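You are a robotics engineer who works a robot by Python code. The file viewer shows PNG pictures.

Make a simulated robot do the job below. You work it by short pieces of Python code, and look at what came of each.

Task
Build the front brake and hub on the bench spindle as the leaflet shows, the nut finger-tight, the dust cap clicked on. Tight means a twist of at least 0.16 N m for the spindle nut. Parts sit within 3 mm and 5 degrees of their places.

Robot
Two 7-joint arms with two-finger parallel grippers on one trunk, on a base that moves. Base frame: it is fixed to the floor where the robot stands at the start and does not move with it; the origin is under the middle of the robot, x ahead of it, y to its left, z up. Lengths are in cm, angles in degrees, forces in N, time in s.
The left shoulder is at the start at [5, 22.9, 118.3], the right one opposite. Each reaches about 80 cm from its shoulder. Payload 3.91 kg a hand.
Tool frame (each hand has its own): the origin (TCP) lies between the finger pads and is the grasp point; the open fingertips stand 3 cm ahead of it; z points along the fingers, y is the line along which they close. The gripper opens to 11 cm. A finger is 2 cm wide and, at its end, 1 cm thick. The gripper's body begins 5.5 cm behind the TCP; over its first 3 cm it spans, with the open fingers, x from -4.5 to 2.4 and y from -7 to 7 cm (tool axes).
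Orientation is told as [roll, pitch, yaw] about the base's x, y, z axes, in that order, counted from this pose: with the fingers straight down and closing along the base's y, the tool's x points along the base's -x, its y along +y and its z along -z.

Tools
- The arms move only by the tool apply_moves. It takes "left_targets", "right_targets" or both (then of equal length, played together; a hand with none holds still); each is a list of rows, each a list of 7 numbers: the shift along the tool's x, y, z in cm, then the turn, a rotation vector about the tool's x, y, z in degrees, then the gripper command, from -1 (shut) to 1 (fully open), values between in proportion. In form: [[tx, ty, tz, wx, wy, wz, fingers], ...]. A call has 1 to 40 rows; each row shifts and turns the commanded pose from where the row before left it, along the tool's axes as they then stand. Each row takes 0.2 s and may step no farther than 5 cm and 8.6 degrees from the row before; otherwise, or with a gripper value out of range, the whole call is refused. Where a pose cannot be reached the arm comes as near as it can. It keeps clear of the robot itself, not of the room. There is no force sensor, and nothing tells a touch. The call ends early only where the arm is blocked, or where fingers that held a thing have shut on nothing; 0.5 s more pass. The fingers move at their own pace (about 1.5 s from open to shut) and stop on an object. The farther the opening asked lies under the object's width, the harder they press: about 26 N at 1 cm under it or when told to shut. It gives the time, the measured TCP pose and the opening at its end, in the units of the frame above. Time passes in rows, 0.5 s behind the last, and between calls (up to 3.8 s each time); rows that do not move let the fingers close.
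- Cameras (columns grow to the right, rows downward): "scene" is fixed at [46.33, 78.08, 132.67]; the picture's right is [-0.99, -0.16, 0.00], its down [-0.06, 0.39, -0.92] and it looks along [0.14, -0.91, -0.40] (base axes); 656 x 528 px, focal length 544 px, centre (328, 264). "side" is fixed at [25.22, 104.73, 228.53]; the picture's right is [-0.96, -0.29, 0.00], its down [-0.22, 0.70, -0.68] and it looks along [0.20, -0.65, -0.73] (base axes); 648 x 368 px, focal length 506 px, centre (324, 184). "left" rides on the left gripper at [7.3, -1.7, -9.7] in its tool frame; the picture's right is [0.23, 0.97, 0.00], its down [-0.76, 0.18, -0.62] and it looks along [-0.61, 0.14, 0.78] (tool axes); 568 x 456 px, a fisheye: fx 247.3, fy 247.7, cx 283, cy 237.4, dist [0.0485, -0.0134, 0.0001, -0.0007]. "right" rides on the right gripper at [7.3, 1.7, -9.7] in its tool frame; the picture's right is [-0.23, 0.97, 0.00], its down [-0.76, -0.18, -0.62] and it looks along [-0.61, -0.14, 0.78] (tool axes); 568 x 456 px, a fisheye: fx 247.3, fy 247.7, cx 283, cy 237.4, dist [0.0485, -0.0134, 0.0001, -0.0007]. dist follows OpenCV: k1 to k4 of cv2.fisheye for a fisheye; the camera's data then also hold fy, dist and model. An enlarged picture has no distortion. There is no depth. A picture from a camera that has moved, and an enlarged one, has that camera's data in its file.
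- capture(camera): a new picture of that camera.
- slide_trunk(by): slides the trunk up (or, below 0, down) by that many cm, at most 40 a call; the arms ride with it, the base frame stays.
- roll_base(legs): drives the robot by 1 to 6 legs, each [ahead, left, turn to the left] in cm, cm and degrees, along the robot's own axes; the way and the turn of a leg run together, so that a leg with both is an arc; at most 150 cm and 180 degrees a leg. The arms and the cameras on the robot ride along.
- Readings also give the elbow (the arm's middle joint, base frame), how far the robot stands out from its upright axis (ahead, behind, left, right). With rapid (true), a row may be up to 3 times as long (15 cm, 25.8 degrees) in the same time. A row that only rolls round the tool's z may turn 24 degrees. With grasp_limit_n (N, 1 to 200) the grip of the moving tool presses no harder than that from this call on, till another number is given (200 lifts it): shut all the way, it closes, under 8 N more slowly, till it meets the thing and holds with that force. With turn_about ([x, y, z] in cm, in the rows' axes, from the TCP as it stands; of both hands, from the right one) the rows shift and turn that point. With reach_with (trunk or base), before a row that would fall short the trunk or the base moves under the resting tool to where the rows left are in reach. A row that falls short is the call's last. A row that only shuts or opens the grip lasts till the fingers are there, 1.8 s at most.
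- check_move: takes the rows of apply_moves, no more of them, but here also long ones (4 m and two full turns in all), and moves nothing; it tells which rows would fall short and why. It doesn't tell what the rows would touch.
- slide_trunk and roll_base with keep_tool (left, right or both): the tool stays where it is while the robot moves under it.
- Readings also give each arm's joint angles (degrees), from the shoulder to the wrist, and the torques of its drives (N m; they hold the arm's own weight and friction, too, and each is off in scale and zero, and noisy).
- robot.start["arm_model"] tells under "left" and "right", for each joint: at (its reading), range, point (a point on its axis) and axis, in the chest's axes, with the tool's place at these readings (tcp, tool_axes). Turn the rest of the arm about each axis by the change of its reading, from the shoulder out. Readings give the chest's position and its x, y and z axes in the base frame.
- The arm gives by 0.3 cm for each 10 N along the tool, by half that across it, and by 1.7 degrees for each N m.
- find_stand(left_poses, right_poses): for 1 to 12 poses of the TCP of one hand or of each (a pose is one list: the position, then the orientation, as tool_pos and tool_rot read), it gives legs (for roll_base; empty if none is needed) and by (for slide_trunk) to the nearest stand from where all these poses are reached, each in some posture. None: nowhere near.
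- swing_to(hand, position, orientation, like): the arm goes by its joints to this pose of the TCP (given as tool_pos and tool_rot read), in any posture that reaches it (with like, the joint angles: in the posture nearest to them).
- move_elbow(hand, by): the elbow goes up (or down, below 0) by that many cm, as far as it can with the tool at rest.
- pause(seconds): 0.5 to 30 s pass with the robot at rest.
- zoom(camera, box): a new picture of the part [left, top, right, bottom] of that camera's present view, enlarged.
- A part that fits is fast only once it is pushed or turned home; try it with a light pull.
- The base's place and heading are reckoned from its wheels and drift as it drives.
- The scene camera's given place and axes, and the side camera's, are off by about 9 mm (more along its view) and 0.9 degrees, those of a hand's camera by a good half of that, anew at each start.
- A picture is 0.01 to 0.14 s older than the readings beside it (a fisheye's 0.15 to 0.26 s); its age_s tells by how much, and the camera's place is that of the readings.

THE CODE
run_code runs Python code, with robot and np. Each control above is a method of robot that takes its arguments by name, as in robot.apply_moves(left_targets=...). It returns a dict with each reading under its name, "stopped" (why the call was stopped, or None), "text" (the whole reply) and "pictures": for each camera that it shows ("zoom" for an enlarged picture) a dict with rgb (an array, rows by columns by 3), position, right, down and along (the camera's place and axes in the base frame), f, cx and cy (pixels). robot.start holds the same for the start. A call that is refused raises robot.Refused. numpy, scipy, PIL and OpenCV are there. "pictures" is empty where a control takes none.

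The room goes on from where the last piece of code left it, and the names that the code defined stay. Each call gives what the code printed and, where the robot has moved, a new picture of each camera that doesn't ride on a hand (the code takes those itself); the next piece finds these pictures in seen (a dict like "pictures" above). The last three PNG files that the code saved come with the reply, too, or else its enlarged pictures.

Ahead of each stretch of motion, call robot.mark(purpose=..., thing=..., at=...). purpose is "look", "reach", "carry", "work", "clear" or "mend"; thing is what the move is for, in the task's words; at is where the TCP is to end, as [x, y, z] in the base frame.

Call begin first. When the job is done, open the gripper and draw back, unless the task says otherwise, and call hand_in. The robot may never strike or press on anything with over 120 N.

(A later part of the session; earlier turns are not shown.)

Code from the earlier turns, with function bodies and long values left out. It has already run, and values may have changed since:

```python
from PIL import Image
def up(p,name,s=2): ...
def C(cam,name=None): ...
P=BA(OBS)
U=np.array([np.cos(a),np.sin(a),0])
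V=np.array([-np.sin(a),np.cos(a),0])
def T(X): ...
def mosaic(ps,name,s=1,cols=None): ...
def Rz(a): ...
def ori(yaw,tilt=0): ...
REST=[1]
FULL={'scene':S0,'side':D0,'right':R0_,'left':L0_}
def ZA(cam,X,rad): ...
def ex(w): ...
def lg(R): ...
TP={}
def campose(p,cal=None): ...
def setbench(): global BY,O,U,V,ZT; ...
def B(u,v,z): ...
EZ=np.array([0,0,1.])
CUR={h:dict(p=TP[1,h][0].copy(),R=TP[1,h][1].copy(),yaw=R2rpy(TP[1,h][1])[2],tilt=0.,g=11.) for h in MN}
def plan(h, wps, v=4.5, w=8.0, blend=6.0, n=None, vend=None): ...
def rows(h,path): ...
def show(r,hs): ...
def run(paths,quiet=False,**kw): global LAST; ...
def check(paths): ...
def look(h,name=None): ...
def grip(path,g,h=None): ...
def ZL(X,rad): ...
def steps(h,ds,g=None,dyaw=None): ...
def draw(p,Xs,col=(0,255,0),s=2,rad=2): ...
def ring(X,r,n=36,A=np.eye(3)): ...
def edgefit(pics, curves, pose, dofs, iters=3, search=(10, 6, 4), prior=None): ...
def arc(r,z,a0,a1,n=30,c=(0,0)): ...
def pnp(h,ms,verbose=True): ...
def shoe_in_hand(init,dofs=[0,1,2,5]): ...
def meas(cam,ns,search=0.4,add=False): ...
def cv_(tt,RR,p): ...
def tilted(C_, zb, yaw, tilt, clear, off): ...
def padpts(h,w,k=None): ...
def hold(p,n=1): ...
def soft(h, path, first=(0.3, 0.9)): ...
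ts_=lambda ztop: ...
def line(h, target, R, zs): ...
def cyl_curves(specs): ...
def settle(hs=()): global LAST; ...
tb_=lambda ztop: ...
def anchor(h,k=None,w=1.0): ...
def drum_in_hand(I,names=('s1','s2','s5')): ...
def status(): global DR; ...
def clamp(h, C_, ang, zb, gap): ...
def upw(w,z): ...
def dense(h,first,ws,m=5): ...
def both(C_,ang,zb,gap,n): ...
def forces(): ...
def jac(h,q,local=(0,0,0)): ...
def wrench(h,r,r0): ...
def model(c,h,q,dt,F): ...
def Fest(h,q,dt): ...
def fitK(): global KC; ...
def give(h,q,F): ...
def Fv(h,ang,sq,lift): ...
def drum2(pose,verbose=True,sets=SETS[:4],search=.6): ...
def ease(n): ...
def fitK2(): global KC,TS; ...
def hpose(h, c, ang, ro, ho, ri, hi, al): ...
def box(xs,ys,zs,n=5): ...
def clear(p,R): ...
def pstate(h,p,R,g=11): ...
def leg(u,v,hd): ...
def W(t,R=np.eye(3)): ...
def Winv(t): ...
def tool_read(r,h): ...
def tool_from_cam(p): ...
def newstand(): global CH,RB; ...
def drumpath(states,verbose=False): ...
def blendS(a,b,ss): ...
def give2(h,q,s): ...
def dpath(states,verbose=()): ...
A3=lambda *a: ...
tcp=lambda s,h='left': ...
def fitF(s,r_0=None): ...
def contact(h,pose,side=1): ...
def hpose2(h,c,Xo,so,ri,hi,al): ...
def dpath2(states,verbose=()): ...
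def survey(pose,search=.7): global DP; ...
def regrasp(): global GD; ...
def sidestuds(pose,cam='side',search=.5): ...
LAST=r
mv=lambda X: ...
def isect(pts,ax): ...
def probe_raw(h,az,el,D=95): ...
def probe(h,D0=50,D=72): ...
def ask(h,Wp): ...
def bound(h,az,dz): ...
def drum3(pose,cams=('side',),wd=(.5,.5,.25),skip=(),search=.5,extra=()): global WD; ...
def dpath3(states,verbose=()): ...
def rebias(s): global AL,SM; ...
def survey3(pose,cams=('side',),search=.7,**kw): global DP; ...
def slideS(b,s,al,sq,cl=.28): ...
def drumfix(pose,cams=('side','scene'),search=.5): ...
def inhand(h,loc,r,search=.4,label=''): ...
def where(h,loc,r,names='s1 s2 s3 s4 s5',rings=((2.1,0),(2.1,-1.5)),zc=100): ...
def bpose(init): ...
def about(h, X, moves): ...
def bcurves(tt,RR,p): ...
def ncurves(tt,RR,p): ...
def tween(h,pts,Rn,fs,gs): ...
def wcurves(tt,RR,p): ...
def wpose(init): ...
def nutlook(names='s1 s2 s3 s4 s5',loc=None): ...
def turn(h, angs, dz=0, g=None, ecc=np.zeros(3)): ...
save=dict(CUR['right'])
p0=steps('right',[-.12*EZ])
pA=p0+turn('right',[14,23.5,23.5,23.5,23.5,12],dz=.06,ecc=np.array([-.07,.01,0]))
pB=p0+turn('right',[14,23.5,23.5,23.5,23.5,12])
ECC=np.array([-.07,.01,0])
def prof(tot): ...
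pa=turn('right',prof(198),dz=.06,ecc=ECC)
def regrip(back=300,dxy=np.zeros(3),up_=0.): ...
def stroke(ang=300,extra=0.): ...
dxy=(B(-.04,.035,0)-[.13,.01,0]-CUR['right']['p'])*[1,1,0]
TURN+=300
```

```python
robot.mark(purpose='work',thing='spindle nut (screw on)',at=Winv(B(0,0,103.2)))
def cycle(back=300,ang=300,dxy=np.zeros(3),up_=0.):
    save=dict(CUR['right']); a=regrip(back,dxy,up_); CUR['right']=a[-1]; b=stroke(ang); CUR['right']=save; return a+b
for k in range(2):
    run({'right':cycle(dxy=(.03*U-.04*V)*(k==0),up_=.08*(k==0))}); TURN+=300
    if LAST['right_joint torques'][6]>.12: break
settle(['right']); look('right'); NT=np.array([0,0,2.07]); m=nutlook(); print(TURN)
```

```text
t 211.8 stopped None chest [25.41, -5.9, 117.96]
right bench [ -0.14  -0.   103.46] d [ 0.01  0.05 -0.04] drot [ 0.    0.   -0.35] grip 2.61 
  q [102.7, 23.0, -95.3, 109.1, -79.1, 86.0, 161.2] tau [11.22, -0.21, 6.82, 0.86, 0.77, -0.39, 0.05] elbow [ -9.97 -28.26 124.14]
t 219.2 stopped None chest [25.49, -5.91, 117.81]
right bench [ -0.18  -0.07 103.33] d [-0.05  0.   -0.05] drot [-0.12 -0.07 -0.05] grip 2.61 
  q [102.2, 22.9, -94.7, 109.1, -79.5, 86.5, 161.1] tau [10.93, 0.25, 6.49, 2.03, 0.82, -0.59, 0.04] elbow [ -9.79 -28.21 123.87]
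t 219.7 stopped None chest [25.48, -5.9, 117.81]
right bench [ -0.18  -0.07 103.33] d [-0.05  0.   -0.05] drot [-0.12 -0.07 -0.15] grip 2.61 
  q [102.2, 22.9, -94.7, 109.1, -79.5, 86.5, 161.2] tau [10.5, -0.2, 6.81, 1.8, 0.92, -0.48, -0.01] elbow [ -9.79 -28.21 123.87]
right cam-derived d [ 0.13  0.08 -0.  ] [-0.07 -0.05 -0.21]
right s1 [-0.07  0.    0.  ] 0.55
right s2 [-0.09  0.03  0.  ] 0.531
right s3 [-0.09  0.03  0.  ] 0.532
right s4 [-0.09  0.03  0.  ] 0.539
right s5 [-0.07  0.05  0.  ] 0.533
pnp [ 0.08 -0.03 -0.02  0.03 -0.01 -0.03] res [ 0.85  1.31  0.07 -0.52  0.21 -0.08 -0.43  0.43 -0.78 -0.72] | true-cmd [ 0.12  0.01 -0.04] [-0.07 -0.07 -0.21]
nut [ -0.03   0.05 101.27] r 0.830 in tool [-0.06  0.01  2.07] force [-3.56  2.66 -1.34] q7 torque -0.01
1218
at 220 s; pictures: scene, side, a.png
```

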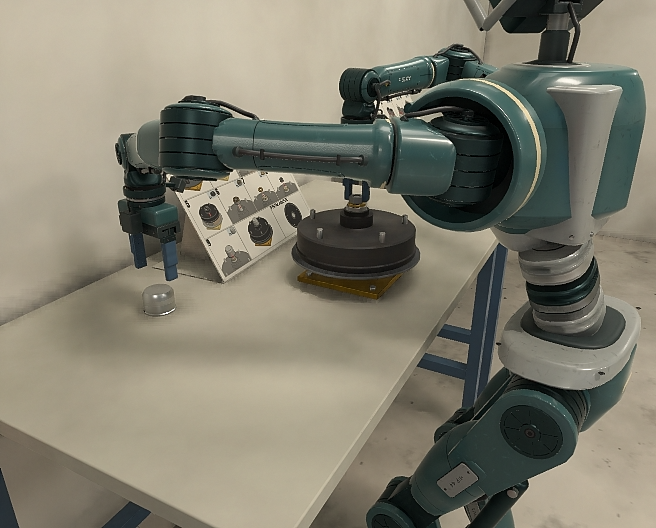

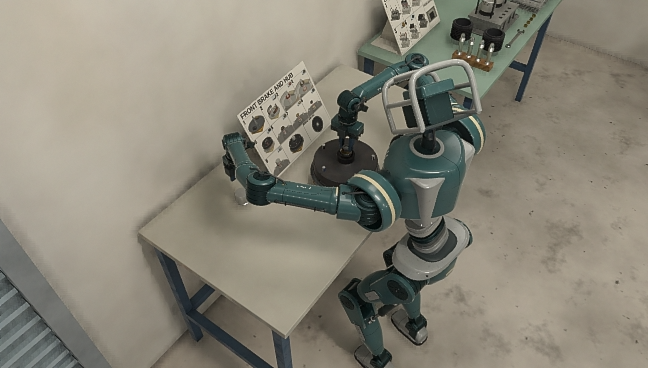

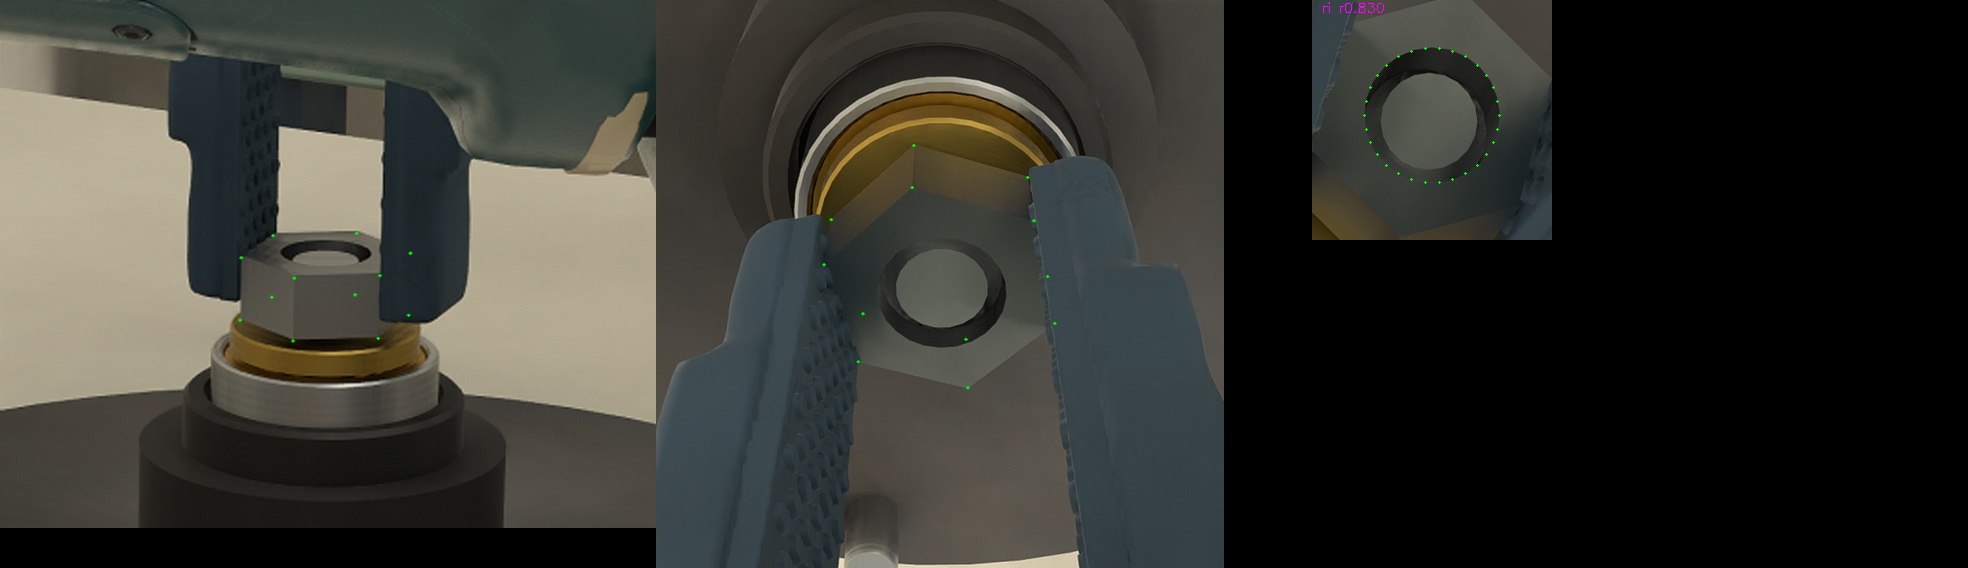

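```python
def hexcurves(tt,RR,p):
    o,_=campose(p); d=RR.T@(o-tt); a0=np.degrees(np.arctan2(d[1],d[0])); out=[]
    vx=lambda a,z:np.array([1.56*np.cos(np.radians(a)),1.56*np.sin(np.radians(a)),z])
    for a in range(0,360,60):
        da=abs((a+30-a0+180)%360-180); seg=lambda z:np.linspace(vx(a,z),vx(a+60,z),11)[2:-2]
        if a in (60,240) and HELD: continue
        out.append(seg(0))
        if da<70: out.append(seg(-1.2))
    return out
HELD=True
def gap(z0,yaw=None):
    FULL['scene']=C('scene'); q=ZA('scene',B(0,0,100.3),3); q2=dict(q)
    yaw=CUR['right']['yaw'] if yaw is None else yaw
    pn_=edgefit([q],hexcurves,(B(-.03,.03,z0),Rz(yaw)),[2,5],search=(5,3,2))
    pw_=edgefit([q2],cyl_curves([(1.735,-.44,(-60,60)),(1.735,-.05,(-60,30))]),(B(-.03,.03,99.88),np.eye(3)),[2],search=(4,3,2))
    print('nut top %.3f yaw %.1f washer top %.3f gap %.3f'%(pn_[0][2],lg(pn_[1])[2],pw_[0][2],pn_[0][2]-1.2-pw_[0][2]))
    mosaic([q['_v'][140:380,180:480],q2['_v'][140:380,180:480]],'b.png',s=3); return pn_,pw_
gp=gap(101.31)
look('left','l.png'); pnp('left',meas('left','cap',.5))
mosaic([ZA('scene',P['cap']-2*EZ,4),ZA('left',P['cap']-1*EZ,4.5)],'a.png')
```

```text
edgefit [ 0.    0.   -0.    0.    0.    0.49] n 38 med 0.04
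edgefit [0.   0.   0.07 0.   0.   0.  ] n 39 med 0.08
nut top 101.307 yaw 76.1 washer top 99.948 gap 0.159
left cam-derived d [-0.18  0.23  0.05] [0.2  0.11 0.32]
left cap [-0.01  0.21  0.  ] 2.406
pnp [ 0.02 -0.18 -0.05 -0.01 -0.   -0.  ] res [-0.21 -0.5 ] | true-cmd [-0.17  0.03 -0.05] [0.13 0.03 0.24]
at 220 s; pictures: b.png, l.png, a.png
```

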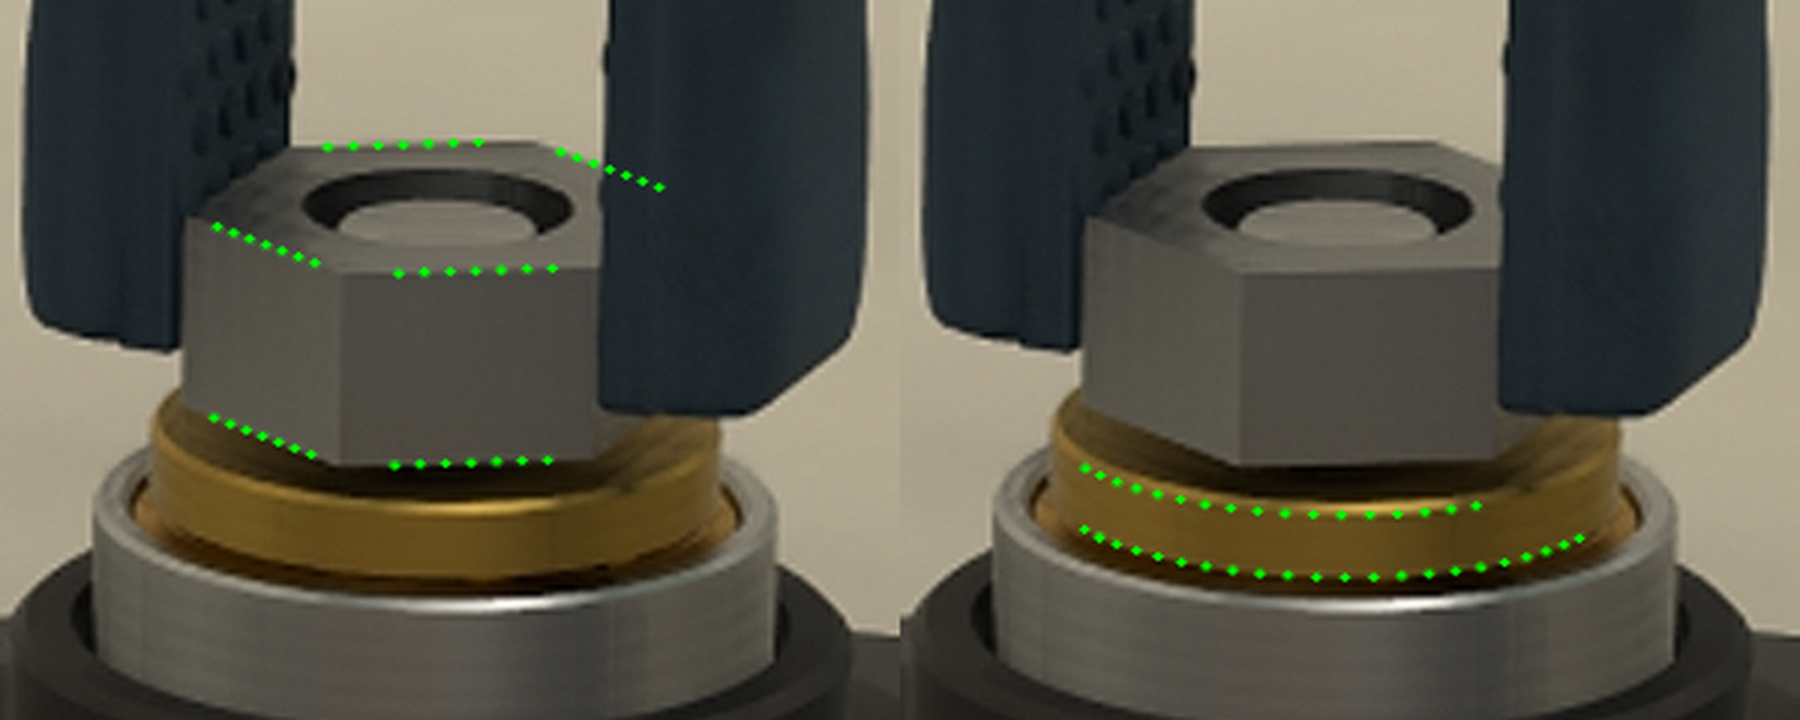

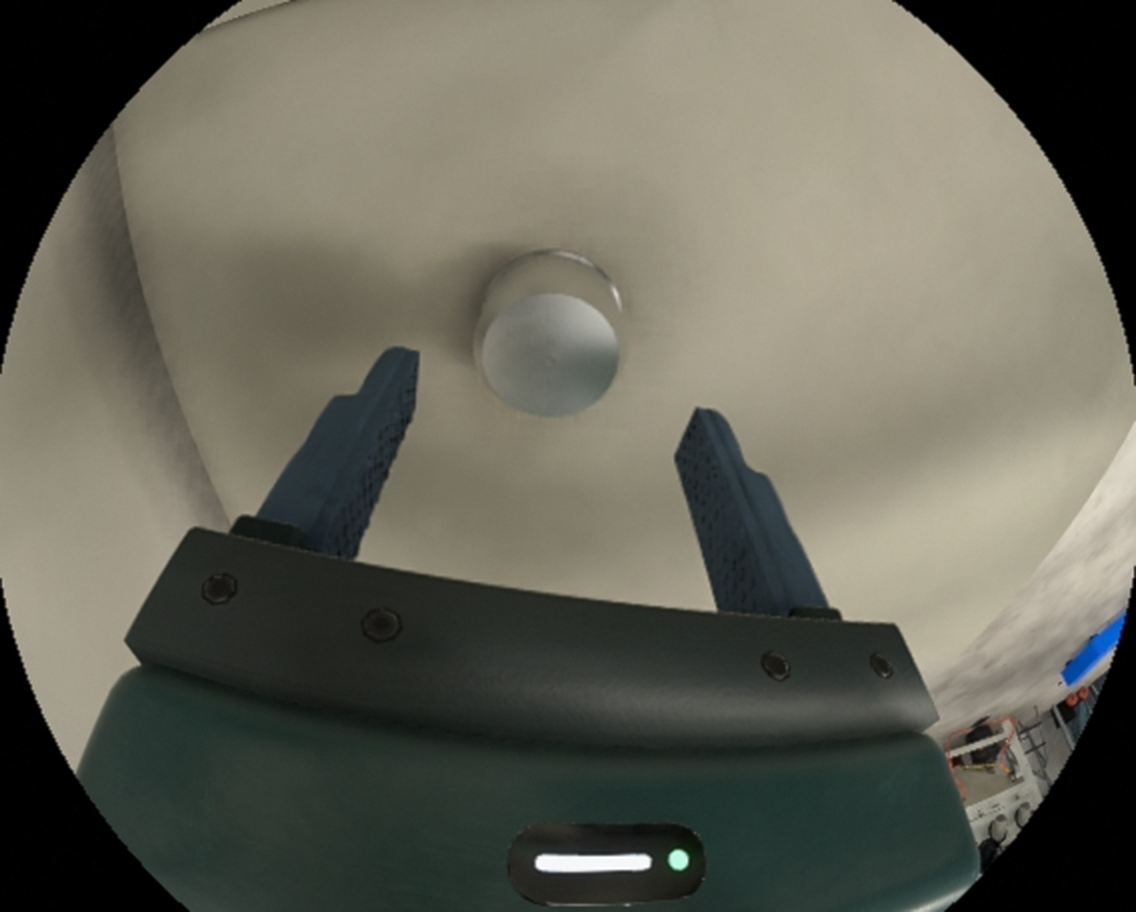

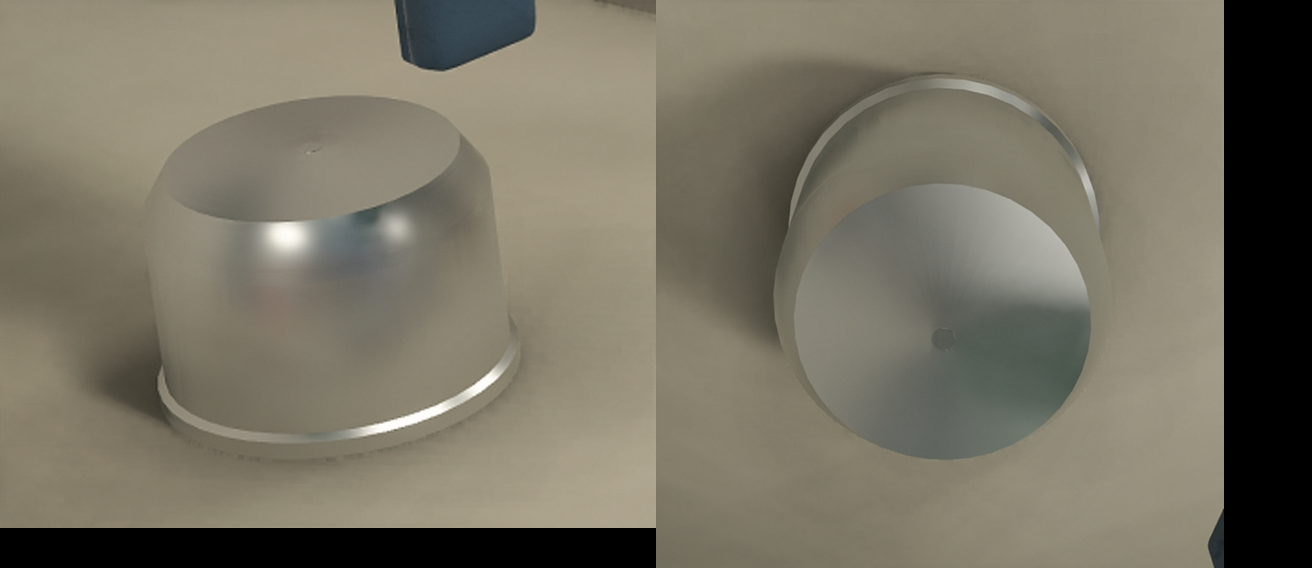

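```python
anchor('left',w=.8); RC=ori(BY+80,0); tgC=np.r_[P['cap'][:2],ZT+3.65]
pR=cycle(300,270)
pL=[dict(CUR['left'])]*7+line('left',tgC,RC,[6.1,4.8,3.2,1.7,.6,.1,0])
for c,g in zip(pL[7:],[8,7.7,7.3,7,7,7,7]): c['g']=g
pL=hold(pL); pL=grip(pL,4.3); print(len(pL),[c['g'] for c in pR[:17]])
robot.mark(purpose='work',thing='spindle nut (screw on); left hand grips the dust cap',at=Winv(B(0,0,103.2)))
run({'left':pL,'right':pR},quiet=True); TURN+=270
settle(['left','right']); look('right'); look('left','l.png')
gp=gap(101.195)
pnp('left',meas('left','cap',.5)); t,Rt=TP[REST[0],'left']; CT=Rt.T@(P['cap']-t); print('cap in tool',CT)
mosaic([ZA('scene',P['cap']-2*EZ,4),ZA('left',P['cap']-1*EZ,4.5)],'a.png')
```

```text
16 [4.0, 4.0, 4.0, 4.0, 4.0, 4.0, 4.0, 4.0, 4.0, 4.0, 4.0, 4.0, 4.0, 4.0, 4.0, 1.4, 1.4]
t 227.5 stopped None chest [25.55, -5.89, 117.89]
left bench [25.43 31.48 87.82] d [0.11 0.11 0.03] drot [ 0.    0.   -0.15] grip 5.73 
  q [89.7, 37.6, -113.7, 60.8, -78.0, 69.3, -68.8] tau [16.32, -0.3, 5.0, -1.38, 0.03, -0.07, 0.01] elbow [  0.28  44.53 117.04]
right bench [ -0.     0.13 103.23] d [ 0.18  0.13 -0.04] drot [ 0.26  0.18 -0.15] grip 2.86 
  q [99.7, 22.9, -92.6, 108.7, -80.9, 88.1, 131.2] tau [10.28, 0.94, 6.07, 1.12, 0.19, -0.21, -0.12] elbow [ -9.86 -28.23 122.65]
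right cam-derived d [ 0.18  0.22 -0.07] [ 0.31  0.26 -0.13]
left cam-derived d [ 0.16  0.13 -0.07] [ 0.13  0.07 -0.09]
edgefit [  0.     0.     0.02   0.     0.   -10.8 ] n 42 med 0.04
edgefit [0.   0.   0.07 0.   0.   0.  ] n 39 med 0.05
nut top 101.213 yaw 94.8 washer top 99.947 gap 0.066
left cap [0.1  0.03 0.  ] 2.391
pnp [-0.09 -0.01 -0.03  0.   -0.   -0.  ] res [ 0.32 -0.18] | true-cmd [ 0.04  0.11 -0.05] [ 0.06  0.03 -0.12]
cap in tool [ 0.12 -0.01 -0.47]
at 227 s; pictures: scene, side, l.png, b.png, a.png
```

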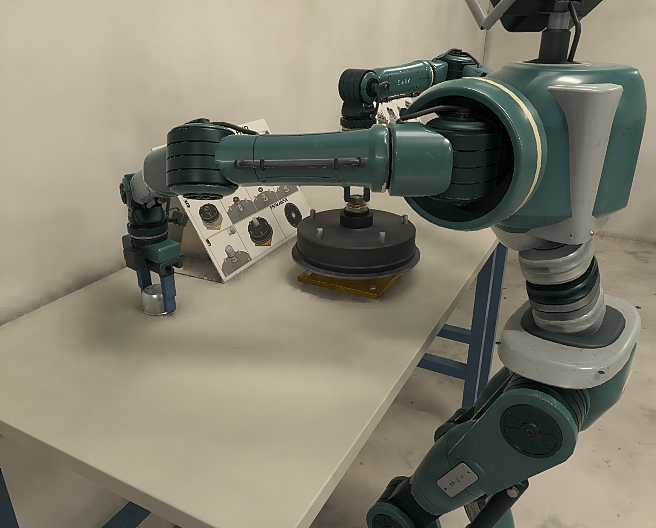

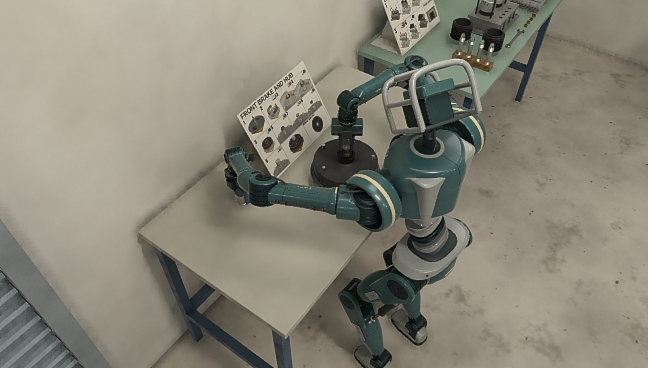

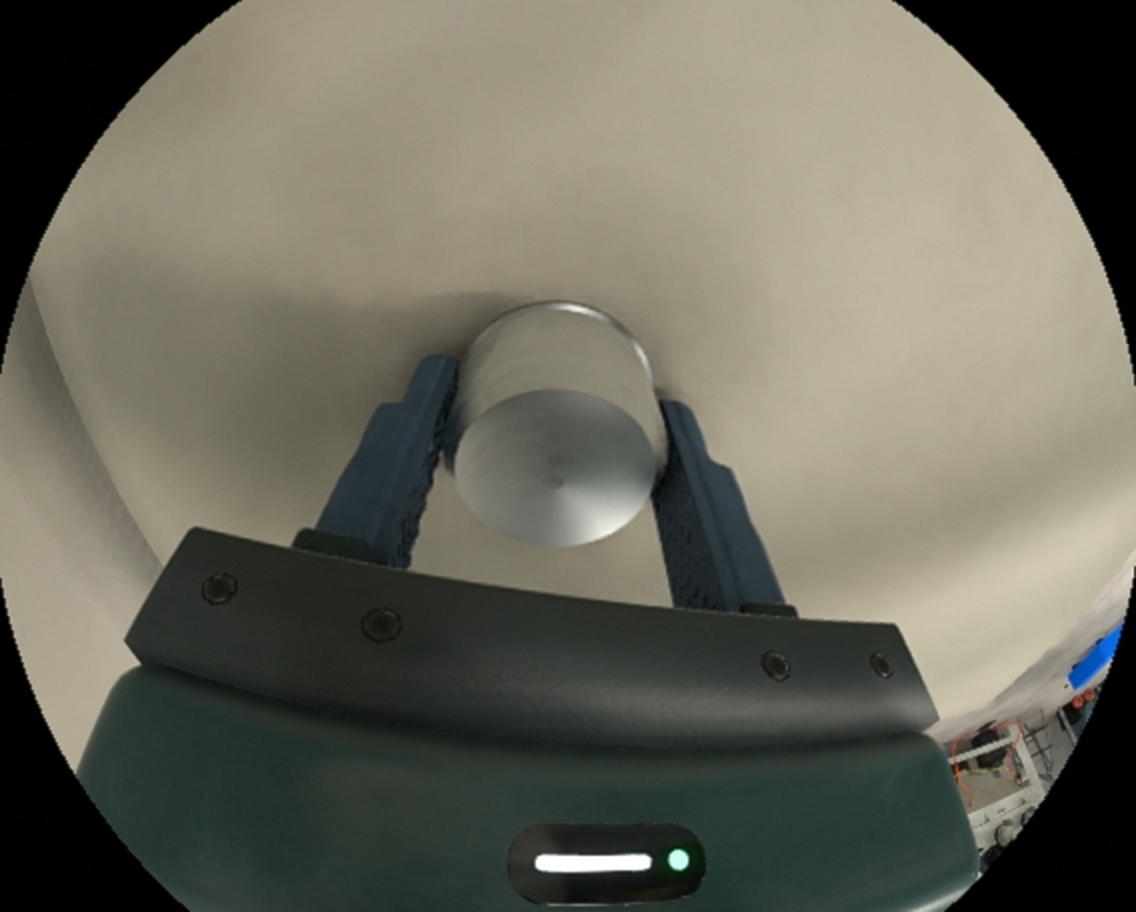

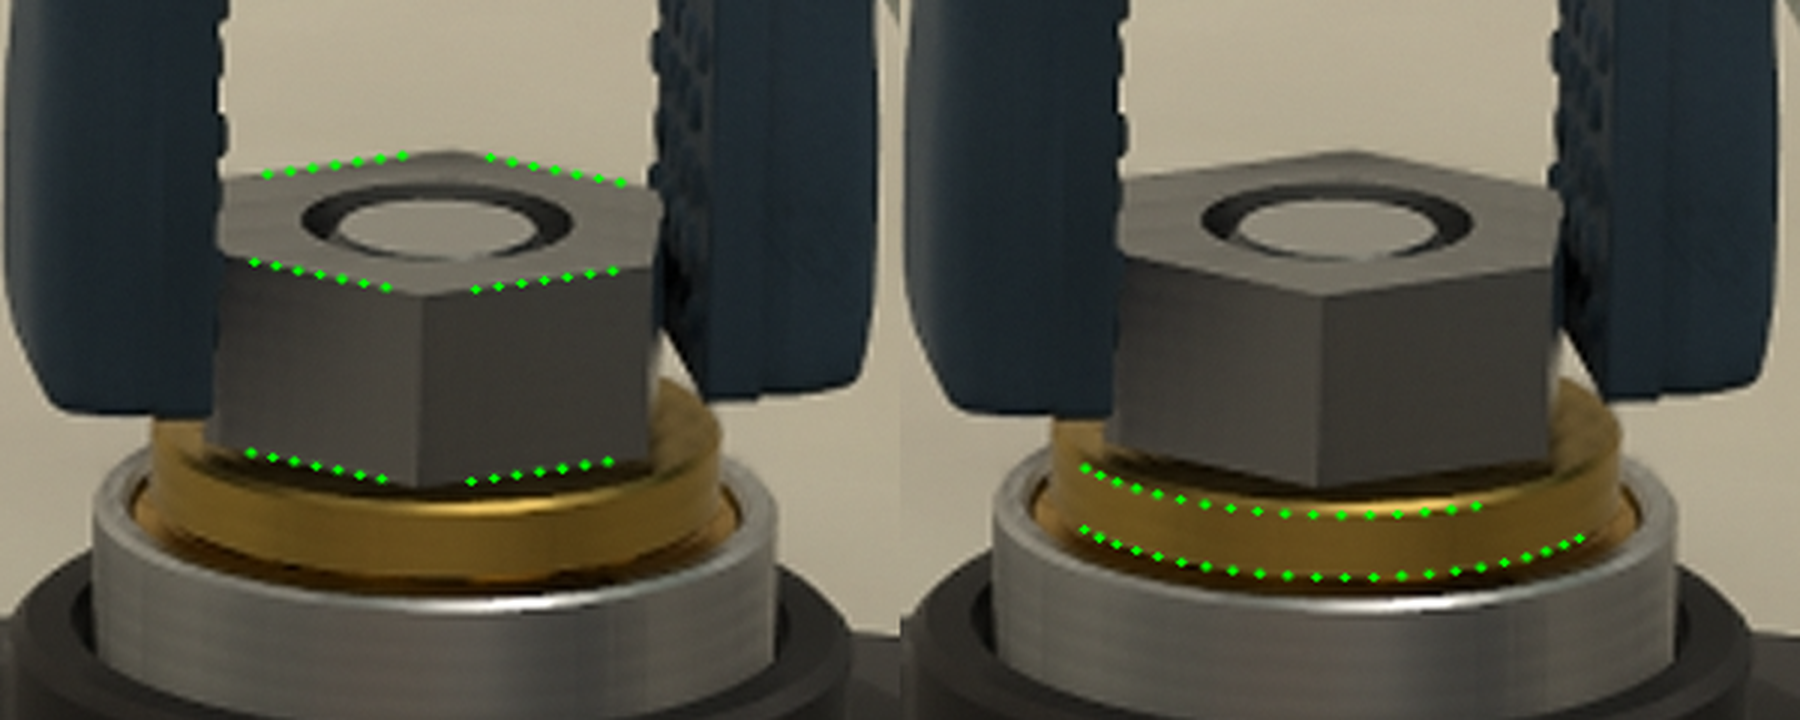

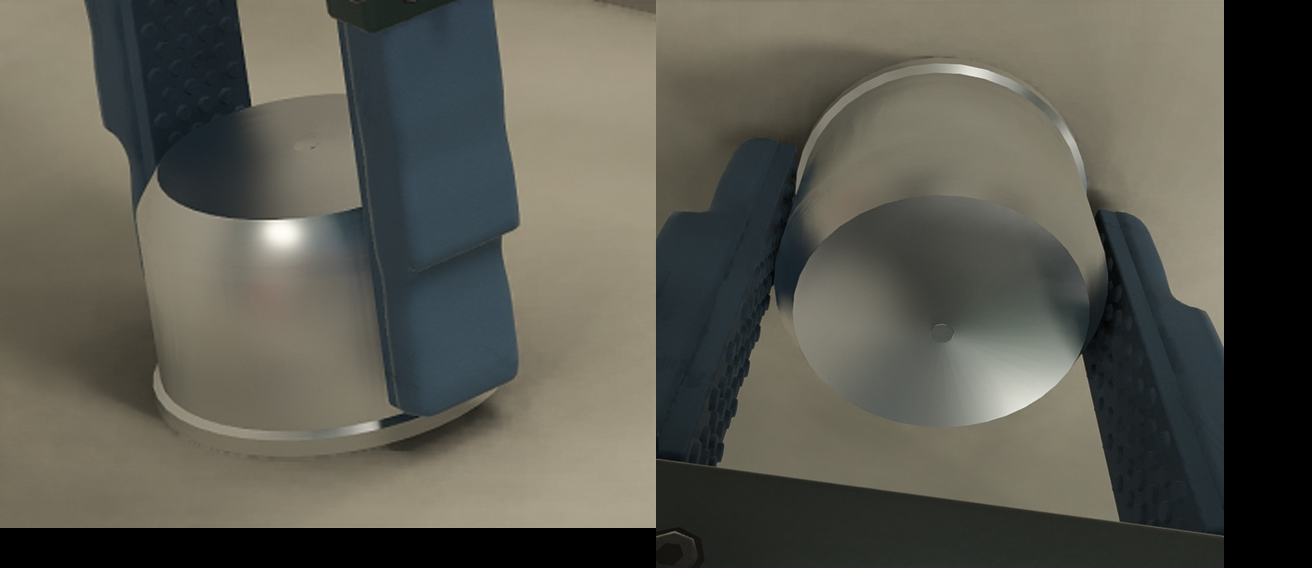

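```python
robot.mark(purpose='work',thing='spindle nut (tighten)',at=Winv(CUR['right']['p']))
save=dict(CUR['right']); a=grip([],3.7,'right'); CUR['right']=a[-1]; b=grip(turn('right',[11.2]),1.4); CUR['right']=b[-1]; c_=turn('right',[1.5,1.3]); CUR['right']=save
run({'right':a+b+c_}); settle(['right']); look('right')
gp=gap(101.21,94.8)
```

```text
t 229.5 stopped None chest [25.59, -5.86, 117.89]
right bench [ -0.02   0.16 103.19] d [ 0.17  0.17 -0.08] drot [ 0.4  -0.08  1.35] grip 2.64 
  q [100.0, 23.2, -93.1, 109.1, -80.8, 87.4, 143.9] tau [11.65, 2.84, 5.9, 0.69, 0.21, 0.5, 0.48] elbow [ -9.7  -28.54 123.22]
t 230.1 stopped None chest [25.59, -5.86, 117.89]
right bench [ -0.02   0.15 103.19] d [ 0.17  0.16 -0.08] drot [ 0.4  -0.08  1.25] grip 2.64 
  q [100.0, 23.2, -93.1, 109.1, -80.8, 87.4, 144.0] tau [11.19, 2.54, 5.91, 0.37, 0.28, 0.65, 0.45] elbow [ -9.7  -28.54 123.22]
right cam-derived d [ 0.16  0.22 -0.06] [ 0.52 -0.03  1.28]
edgefit [ 0.    0.    0.    0.    0.   -1.63] n 42 med 0.01
edgefit [0.   0.   0.07 0.   0.   0.  ] n 38 med 0.06
nut top 101.215 yaw 93.2 washer top 99.947 gap 0.068
at 230 s; pictures: scene, side, b.png
```

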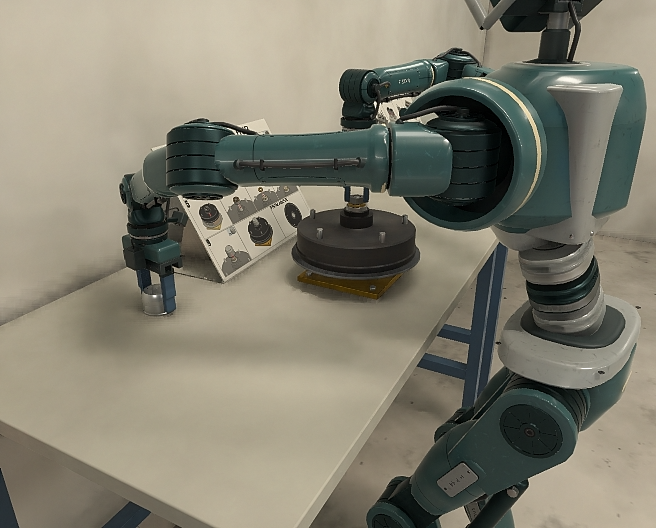

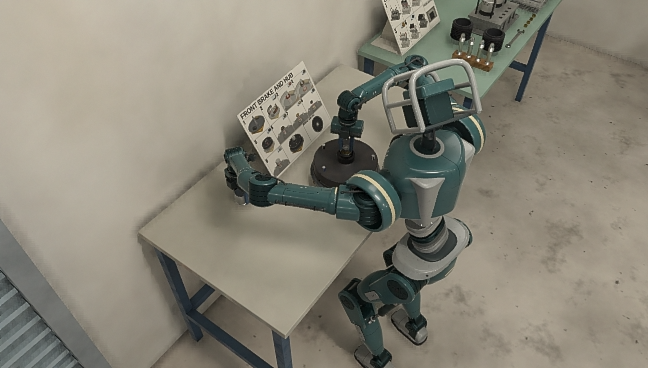

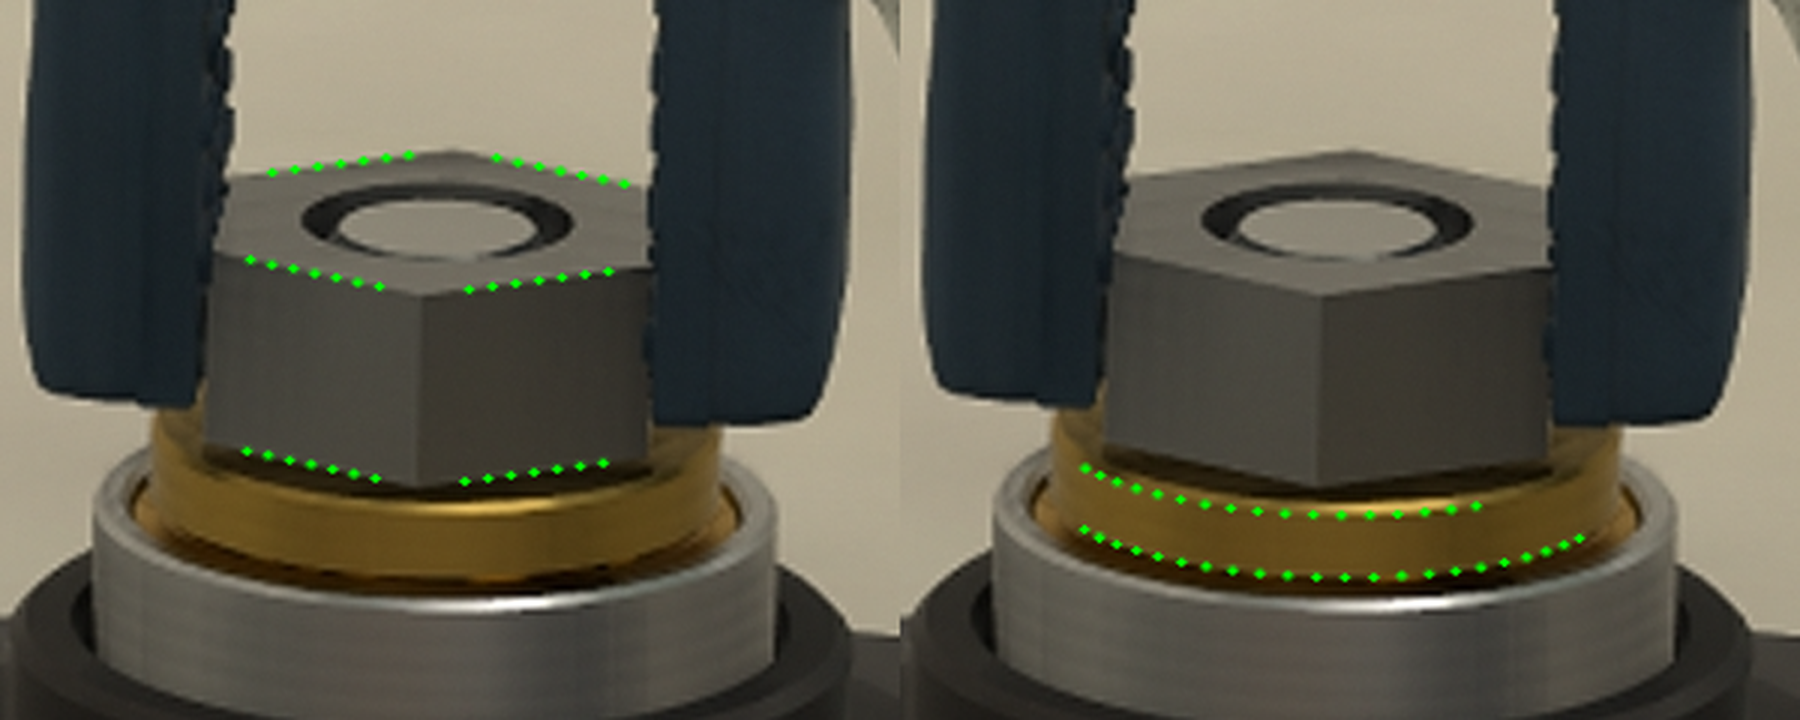

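```python
cr=CUR['right']; save=dict(cr); a=grip([],4.2,'right'); CUR['right']=a[-1]
pR=a+soft('right',plan('right',[(B(-.4,-.6,108.5),None,0,4.6),(B(-11,-29,108.5),cr['yaw']+50,0,6)],v=4.5,blend=4)); CUR['right']=save
anchor('left',w=.5); RC=ori(BY+75,0); hov=B(0,-.09,106.4)-RC@CT
pL=[dict(CUR['left'])]*2+soft('left',plan('left',[(B(24.5,30.3,96),BY+80,0),(B(9,11.5,107.2),BY+76,0),(B(1,1.2,108),BY+75,0),(hov,BY+75,0)],v=4.2,blend=5))
print(len(pL),len(pR),[round(float(np.linalg.norm(a['p']-b['p']))) for a,b in zip(pL,pR+[pR[-1]]*20)])
check({'left':pL,'right':pR})
robot.mark(purpose='carry',thing='dust cap (left hand); right hand clears the nut',at=Winv(hov))
run({'left':pL,'right':pR},quiet=True); settle(['left','right']); look('left','l.png'); rfree=LAST
m=where('left',CT,2.39,'s1 s2 s3 s5',rings=((2.39,0),(2.92,-4.08)),zc=102)
```

```text
Traceback (most recent call last):
  File "code138", line 4, in <module>
    anchor('left',w=.5); RC=ori(BY+75,0); hov=B(0,-.09,106.4)-RC@CT
    ~~~~~~^^^^^^^^^^^^^
  File "code50", line 4, in anchor
    t,R=TP[REST[0] if k is None else k,h]; c=CUR[h]; c['p']=c['p']+w*(t-c['p']); c['R']=ex(w*lg(R@c['R'].T))@c['R']
        ~~^^^^^^^^^^^^^^^^^^^^^^^^^^^^^^^
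KeyError: (134, 'left')
at 230 s; pictures: none, as the robot has not moved
```

```python
look('left'); anchor('left',w=.4); RC=ori(BY+75,0); hov=B(0,-.09,106.4)-RC@CT
pL=[dict(CUR['left'])]*2+soft('left',plan('left',[(B(24.5,30.3,96),BY+80,0),(B(9,11.5,107.2),BY+76,0),(B(1,1.2,108),BY+75,0),(hov,BY+75,0)],v=4.2,blend=5))
ds=[round(float(np.linalg.norm(a['p']-b['p']))) for a,b in zip(pL,pR+[pR[-1]]*20)]; print(len(pL),len(pR),ds)
assert min(ds)>24
check({'left':pL,'right':pR})
robot.mark(purpose='carry',thing='dust cap (left hand); right hand clears the nut',at=Winv(hov))
run({'left':pL,'right':pR},quiet=True); settle(['left','right']); look('left','l.png'); rfree=LAST
m=where('left',CT,2.39,'s1 s2 s3 s5',rings=((2.39,0),(2.92,-4.08)),zc=102)
HELD=False; gp=gap(101.21,94)
```

```text
left cam-derived d [ 0.18  0.14 -0.07] [ 0.1   0.07 -0.11]
17 12 [43, 44, 44, 45, 48, 49, 49, 49, 49, 50, 49, 46, 42, 38, 34, 32, 31]
17 every row is in reach
t 234.7 stopped None chest [25.46, -5.82, 117.9]
left bench [ -0.23   0.25 105.76] d [-0.17  0.29 -0.17] drot [ 0.08 -0.06 -0.05] grip 5.73 
  q [112.9, 9.5, -101.7, 98.9, -68.6, 79.6, -9.6] tau [13.33, 2.22, 6.0, -2.86, -0.02, 0.01, 0.02] elbow [  0.76  30.03 129.61]
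right bench [-11.05 -28.82 108.35] d [ 0.01  0.18 -0.15] drot [-0.08  0.06 -0.05] grip 5.89 
  q [101.7, 81.9, -82.4, 126.3, -77.0, 104.5, 55.7] tau [5.68, -0.5, 5.82, 0.19, -0.09, -0.13, 0.0] elbow [-35.75 -44.08 119.24]
left cam-derived d [-0.08  0.23 -0.01] [ 0.11 -0.05 -0.05]
left s1 [-0.04  0.03  0.  ] 0.532
left s2 [-0.06  0.05  0.  ] 0.532
left s3 [-0.06  0.08  0.  ] 0.534
left s5 [-0.04  0.05  0.  ] 0.534
pnp [ 0.05 -0.04 -0.03 -0.01 -0.02 -0.01] res [ 0.5   0.26 -0.07 -0.04  0.03 -0.31 -0.55 -0.02] | true-cmd [-0.07  0.22 -0.12] [ 0.09 -0.07 -0.06]
part [ -0.13   0.09 106.28] r 2.387 in tool [ 0.11 -0.02 -0.47]
edgefit [ 0.    0.    0.    0.    0.   -0.16] n 50 med 0.08
edgefit [0.   0.   0.07 0.   0.   0.  ] n 39 med 0.08
nut top 101.215 yaw 93.8 washer top 99.948 gap 0.067
at 235 s; pictures: scene, side, l.png, a.png, b.png
```

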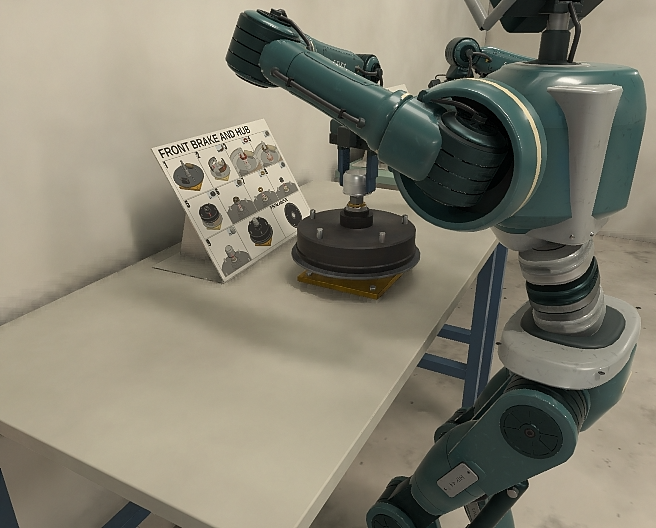

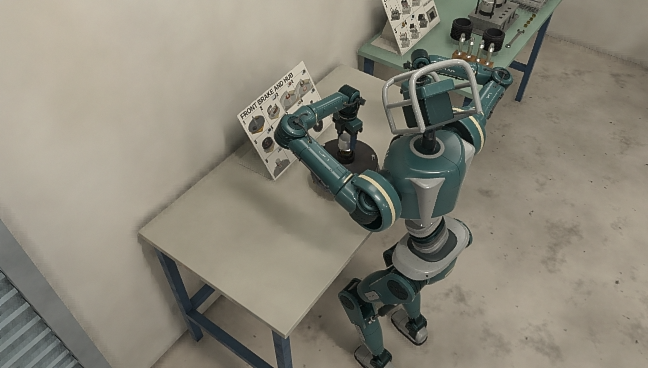

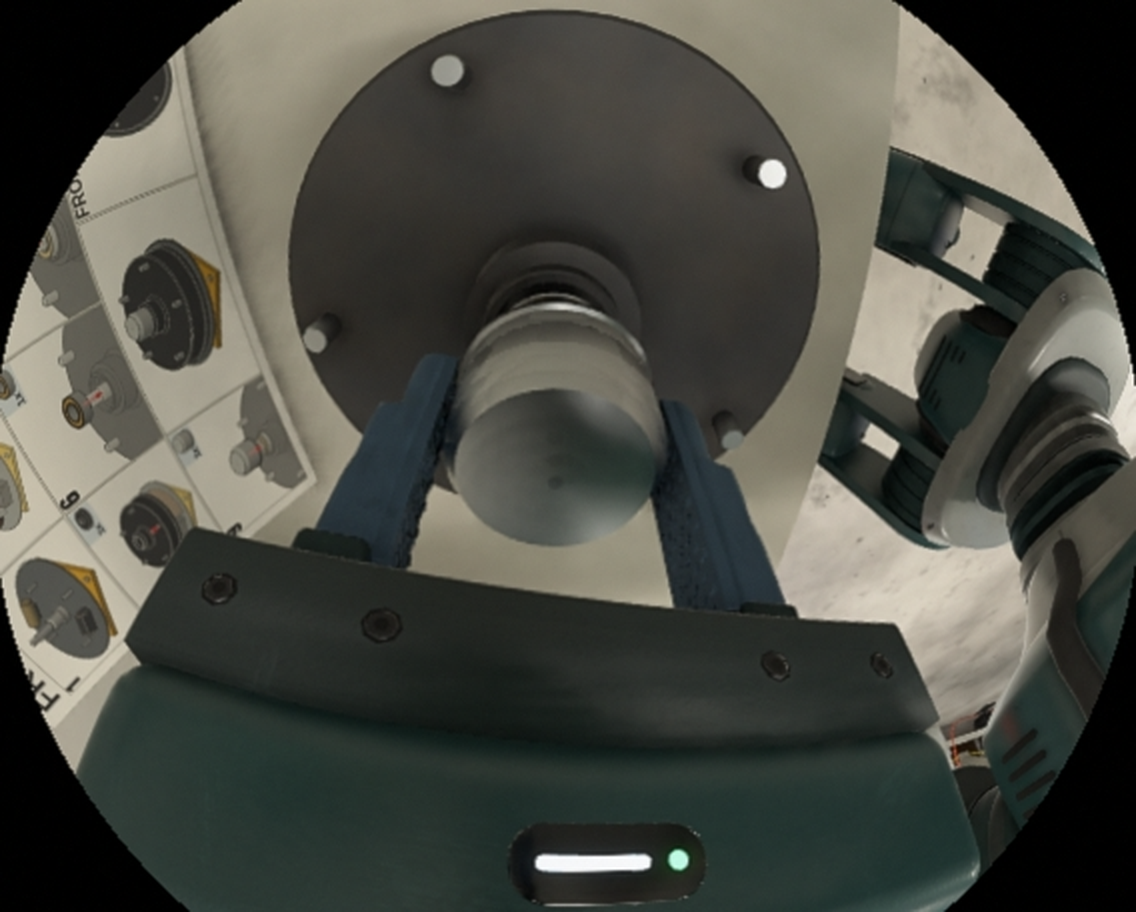

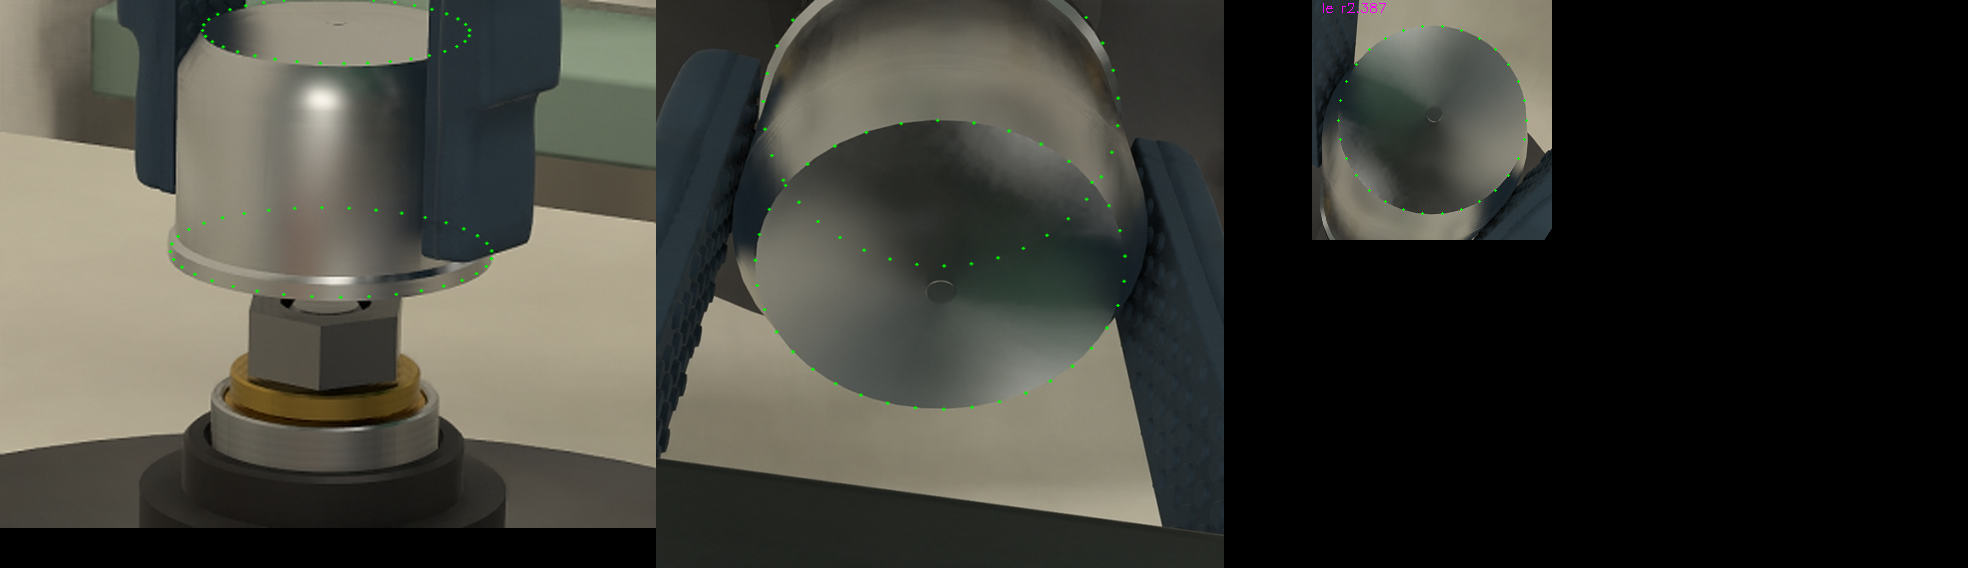

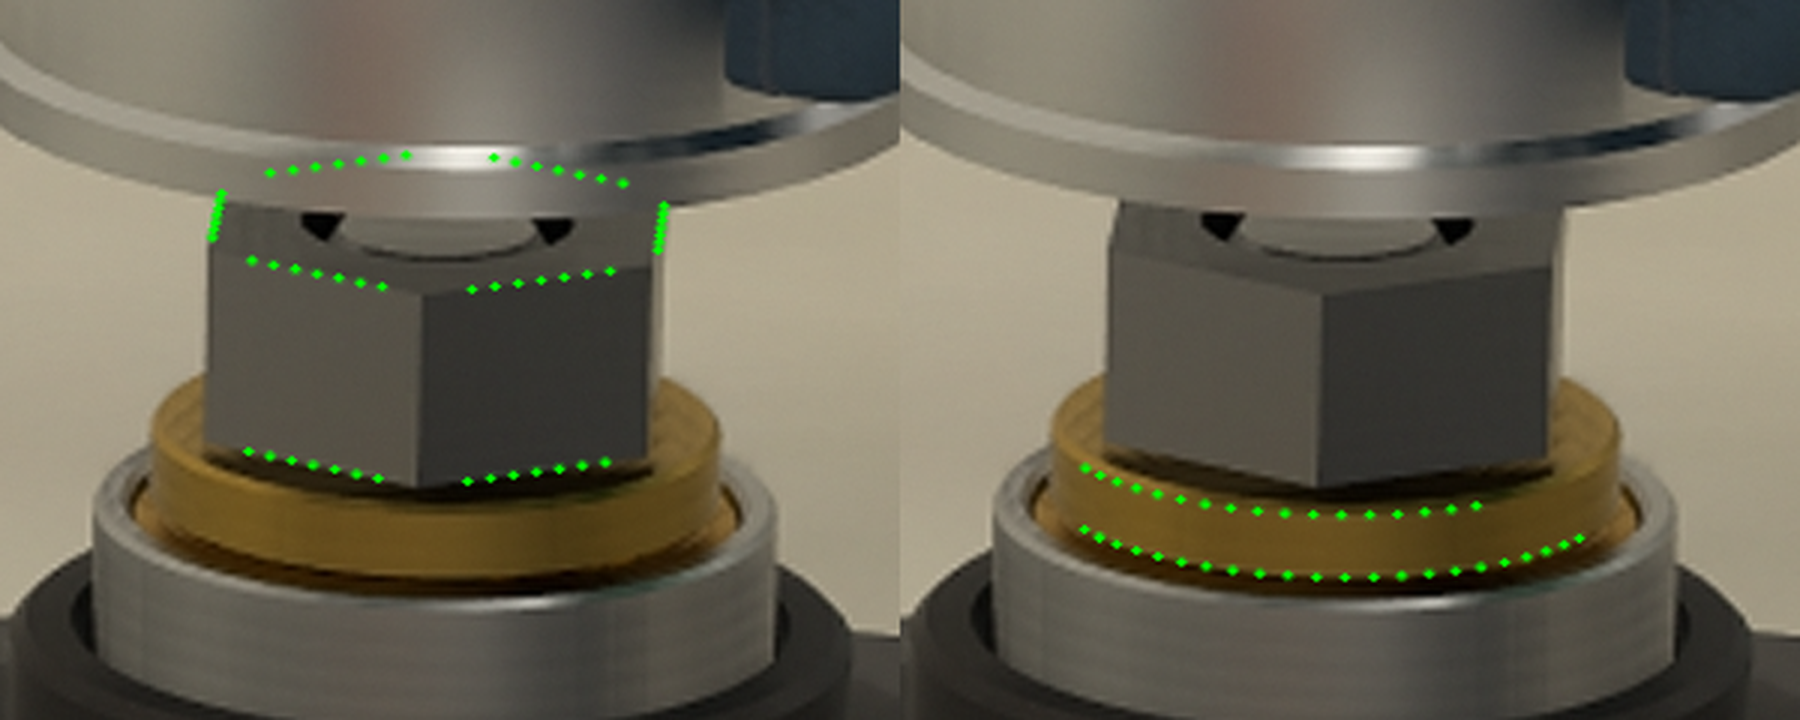

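```python
robot.mark(purpose='carry',thing='dust cap',at=Winv(B(0,0,101.2)))
run({'left':steps('left',[.1*U-.05*V-.6*EZ,.08*U-.05*V-1.1*EZ,-1.1*EZ,-.5*EZ])},quiet=True); settle(['left']); look('left')
def caplook():
    m=where('left',CT,2.39,'s1 s2 s3 s5',rings=((2.39,0),(2.95,-4.08)),zc=100)
    def cc(tt,RR,p):
        if p['cam']=='left': return cyl_curves([(2.39,0,(-170,170))])(tt,RR,p)
        return cyl_curves([(2.39,0,(-170,35)),(2.95,-4.1,(-80,35))])(tt,RR,p)
    qs=[ZA('scene',m['X']-2*EZ,4),ZA('side',m['X']-2*EZ,4),ZA('left',m['X'],3.5)]
    ps=edgefit(qs,cc,(m['X'],np.eye(3)),[0,1,2,3,4],search=(8,5,3))
    print('cap top',T(ps[0]),'tilt',Rz(-BY)@lg(ps[1]),'bottom',T(ps[0]-4.1*ps[1][:,2]),'force',Rz(-BY)@wrench('left',LAST,rfree))
    up(qs[0]['_v'],'b.png',2); return ps
cp=caplook()
```

```text
t 236.2 stopped None chest [25.46, -5.82, 117.9]
left bench [  0.25   0.   102.58] d [ 0.08  0.05 -0.05] drot [ 0.08 -0.06 -0.05] grip 5.73 
  q [109.8, 8.8, -104.3, 99.0, -72.0, 76.7, -9.1] tau [14.1, 2.63, 6.01, -2.58, -0.01, 0.0, 0.01] elbow [  1.17  29.47 127.64]
left cam-derived d [-0.03  0.06  0.04] [ 0.06 -0.06 -0.1 ]
left s1 [-0.03 -0.09  0.  ] 0.536
left s2 [-0.1  -0.04  0.  ] 0.535
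left s3 [-0.08  0.03  0.  ] 0.535
left s5 [ 0.01 -0.03  0.  ] 0.534
pnp [ 0.05  0.06 -0.09  0.01 -0.02 -0.02] res [ 0.69  0.34 -0.23 -0.13 -0.01 -0.07 -0.36 -0.07] | true-cmd [ 0.08  0.12 -0.09] [ 0.08 -0.08 -0.09]
part [  0.22  -0.05 103.  ] r 2.387 in tool [ 0.11 -0.02 -0.47]
edgefit [ 0.    0.01 -0.02 -0.11 -0.13  0.  ] n 168 med 0.03
cap top [  0.23  -0.05 102.98] tilt [-0.06 -0.16  0.  ] bottom [ 0.24 -0.05 98.88] force [0.09 0.76 1.23]
at 236 s; pictures: scene, side, a.png, b.png
```

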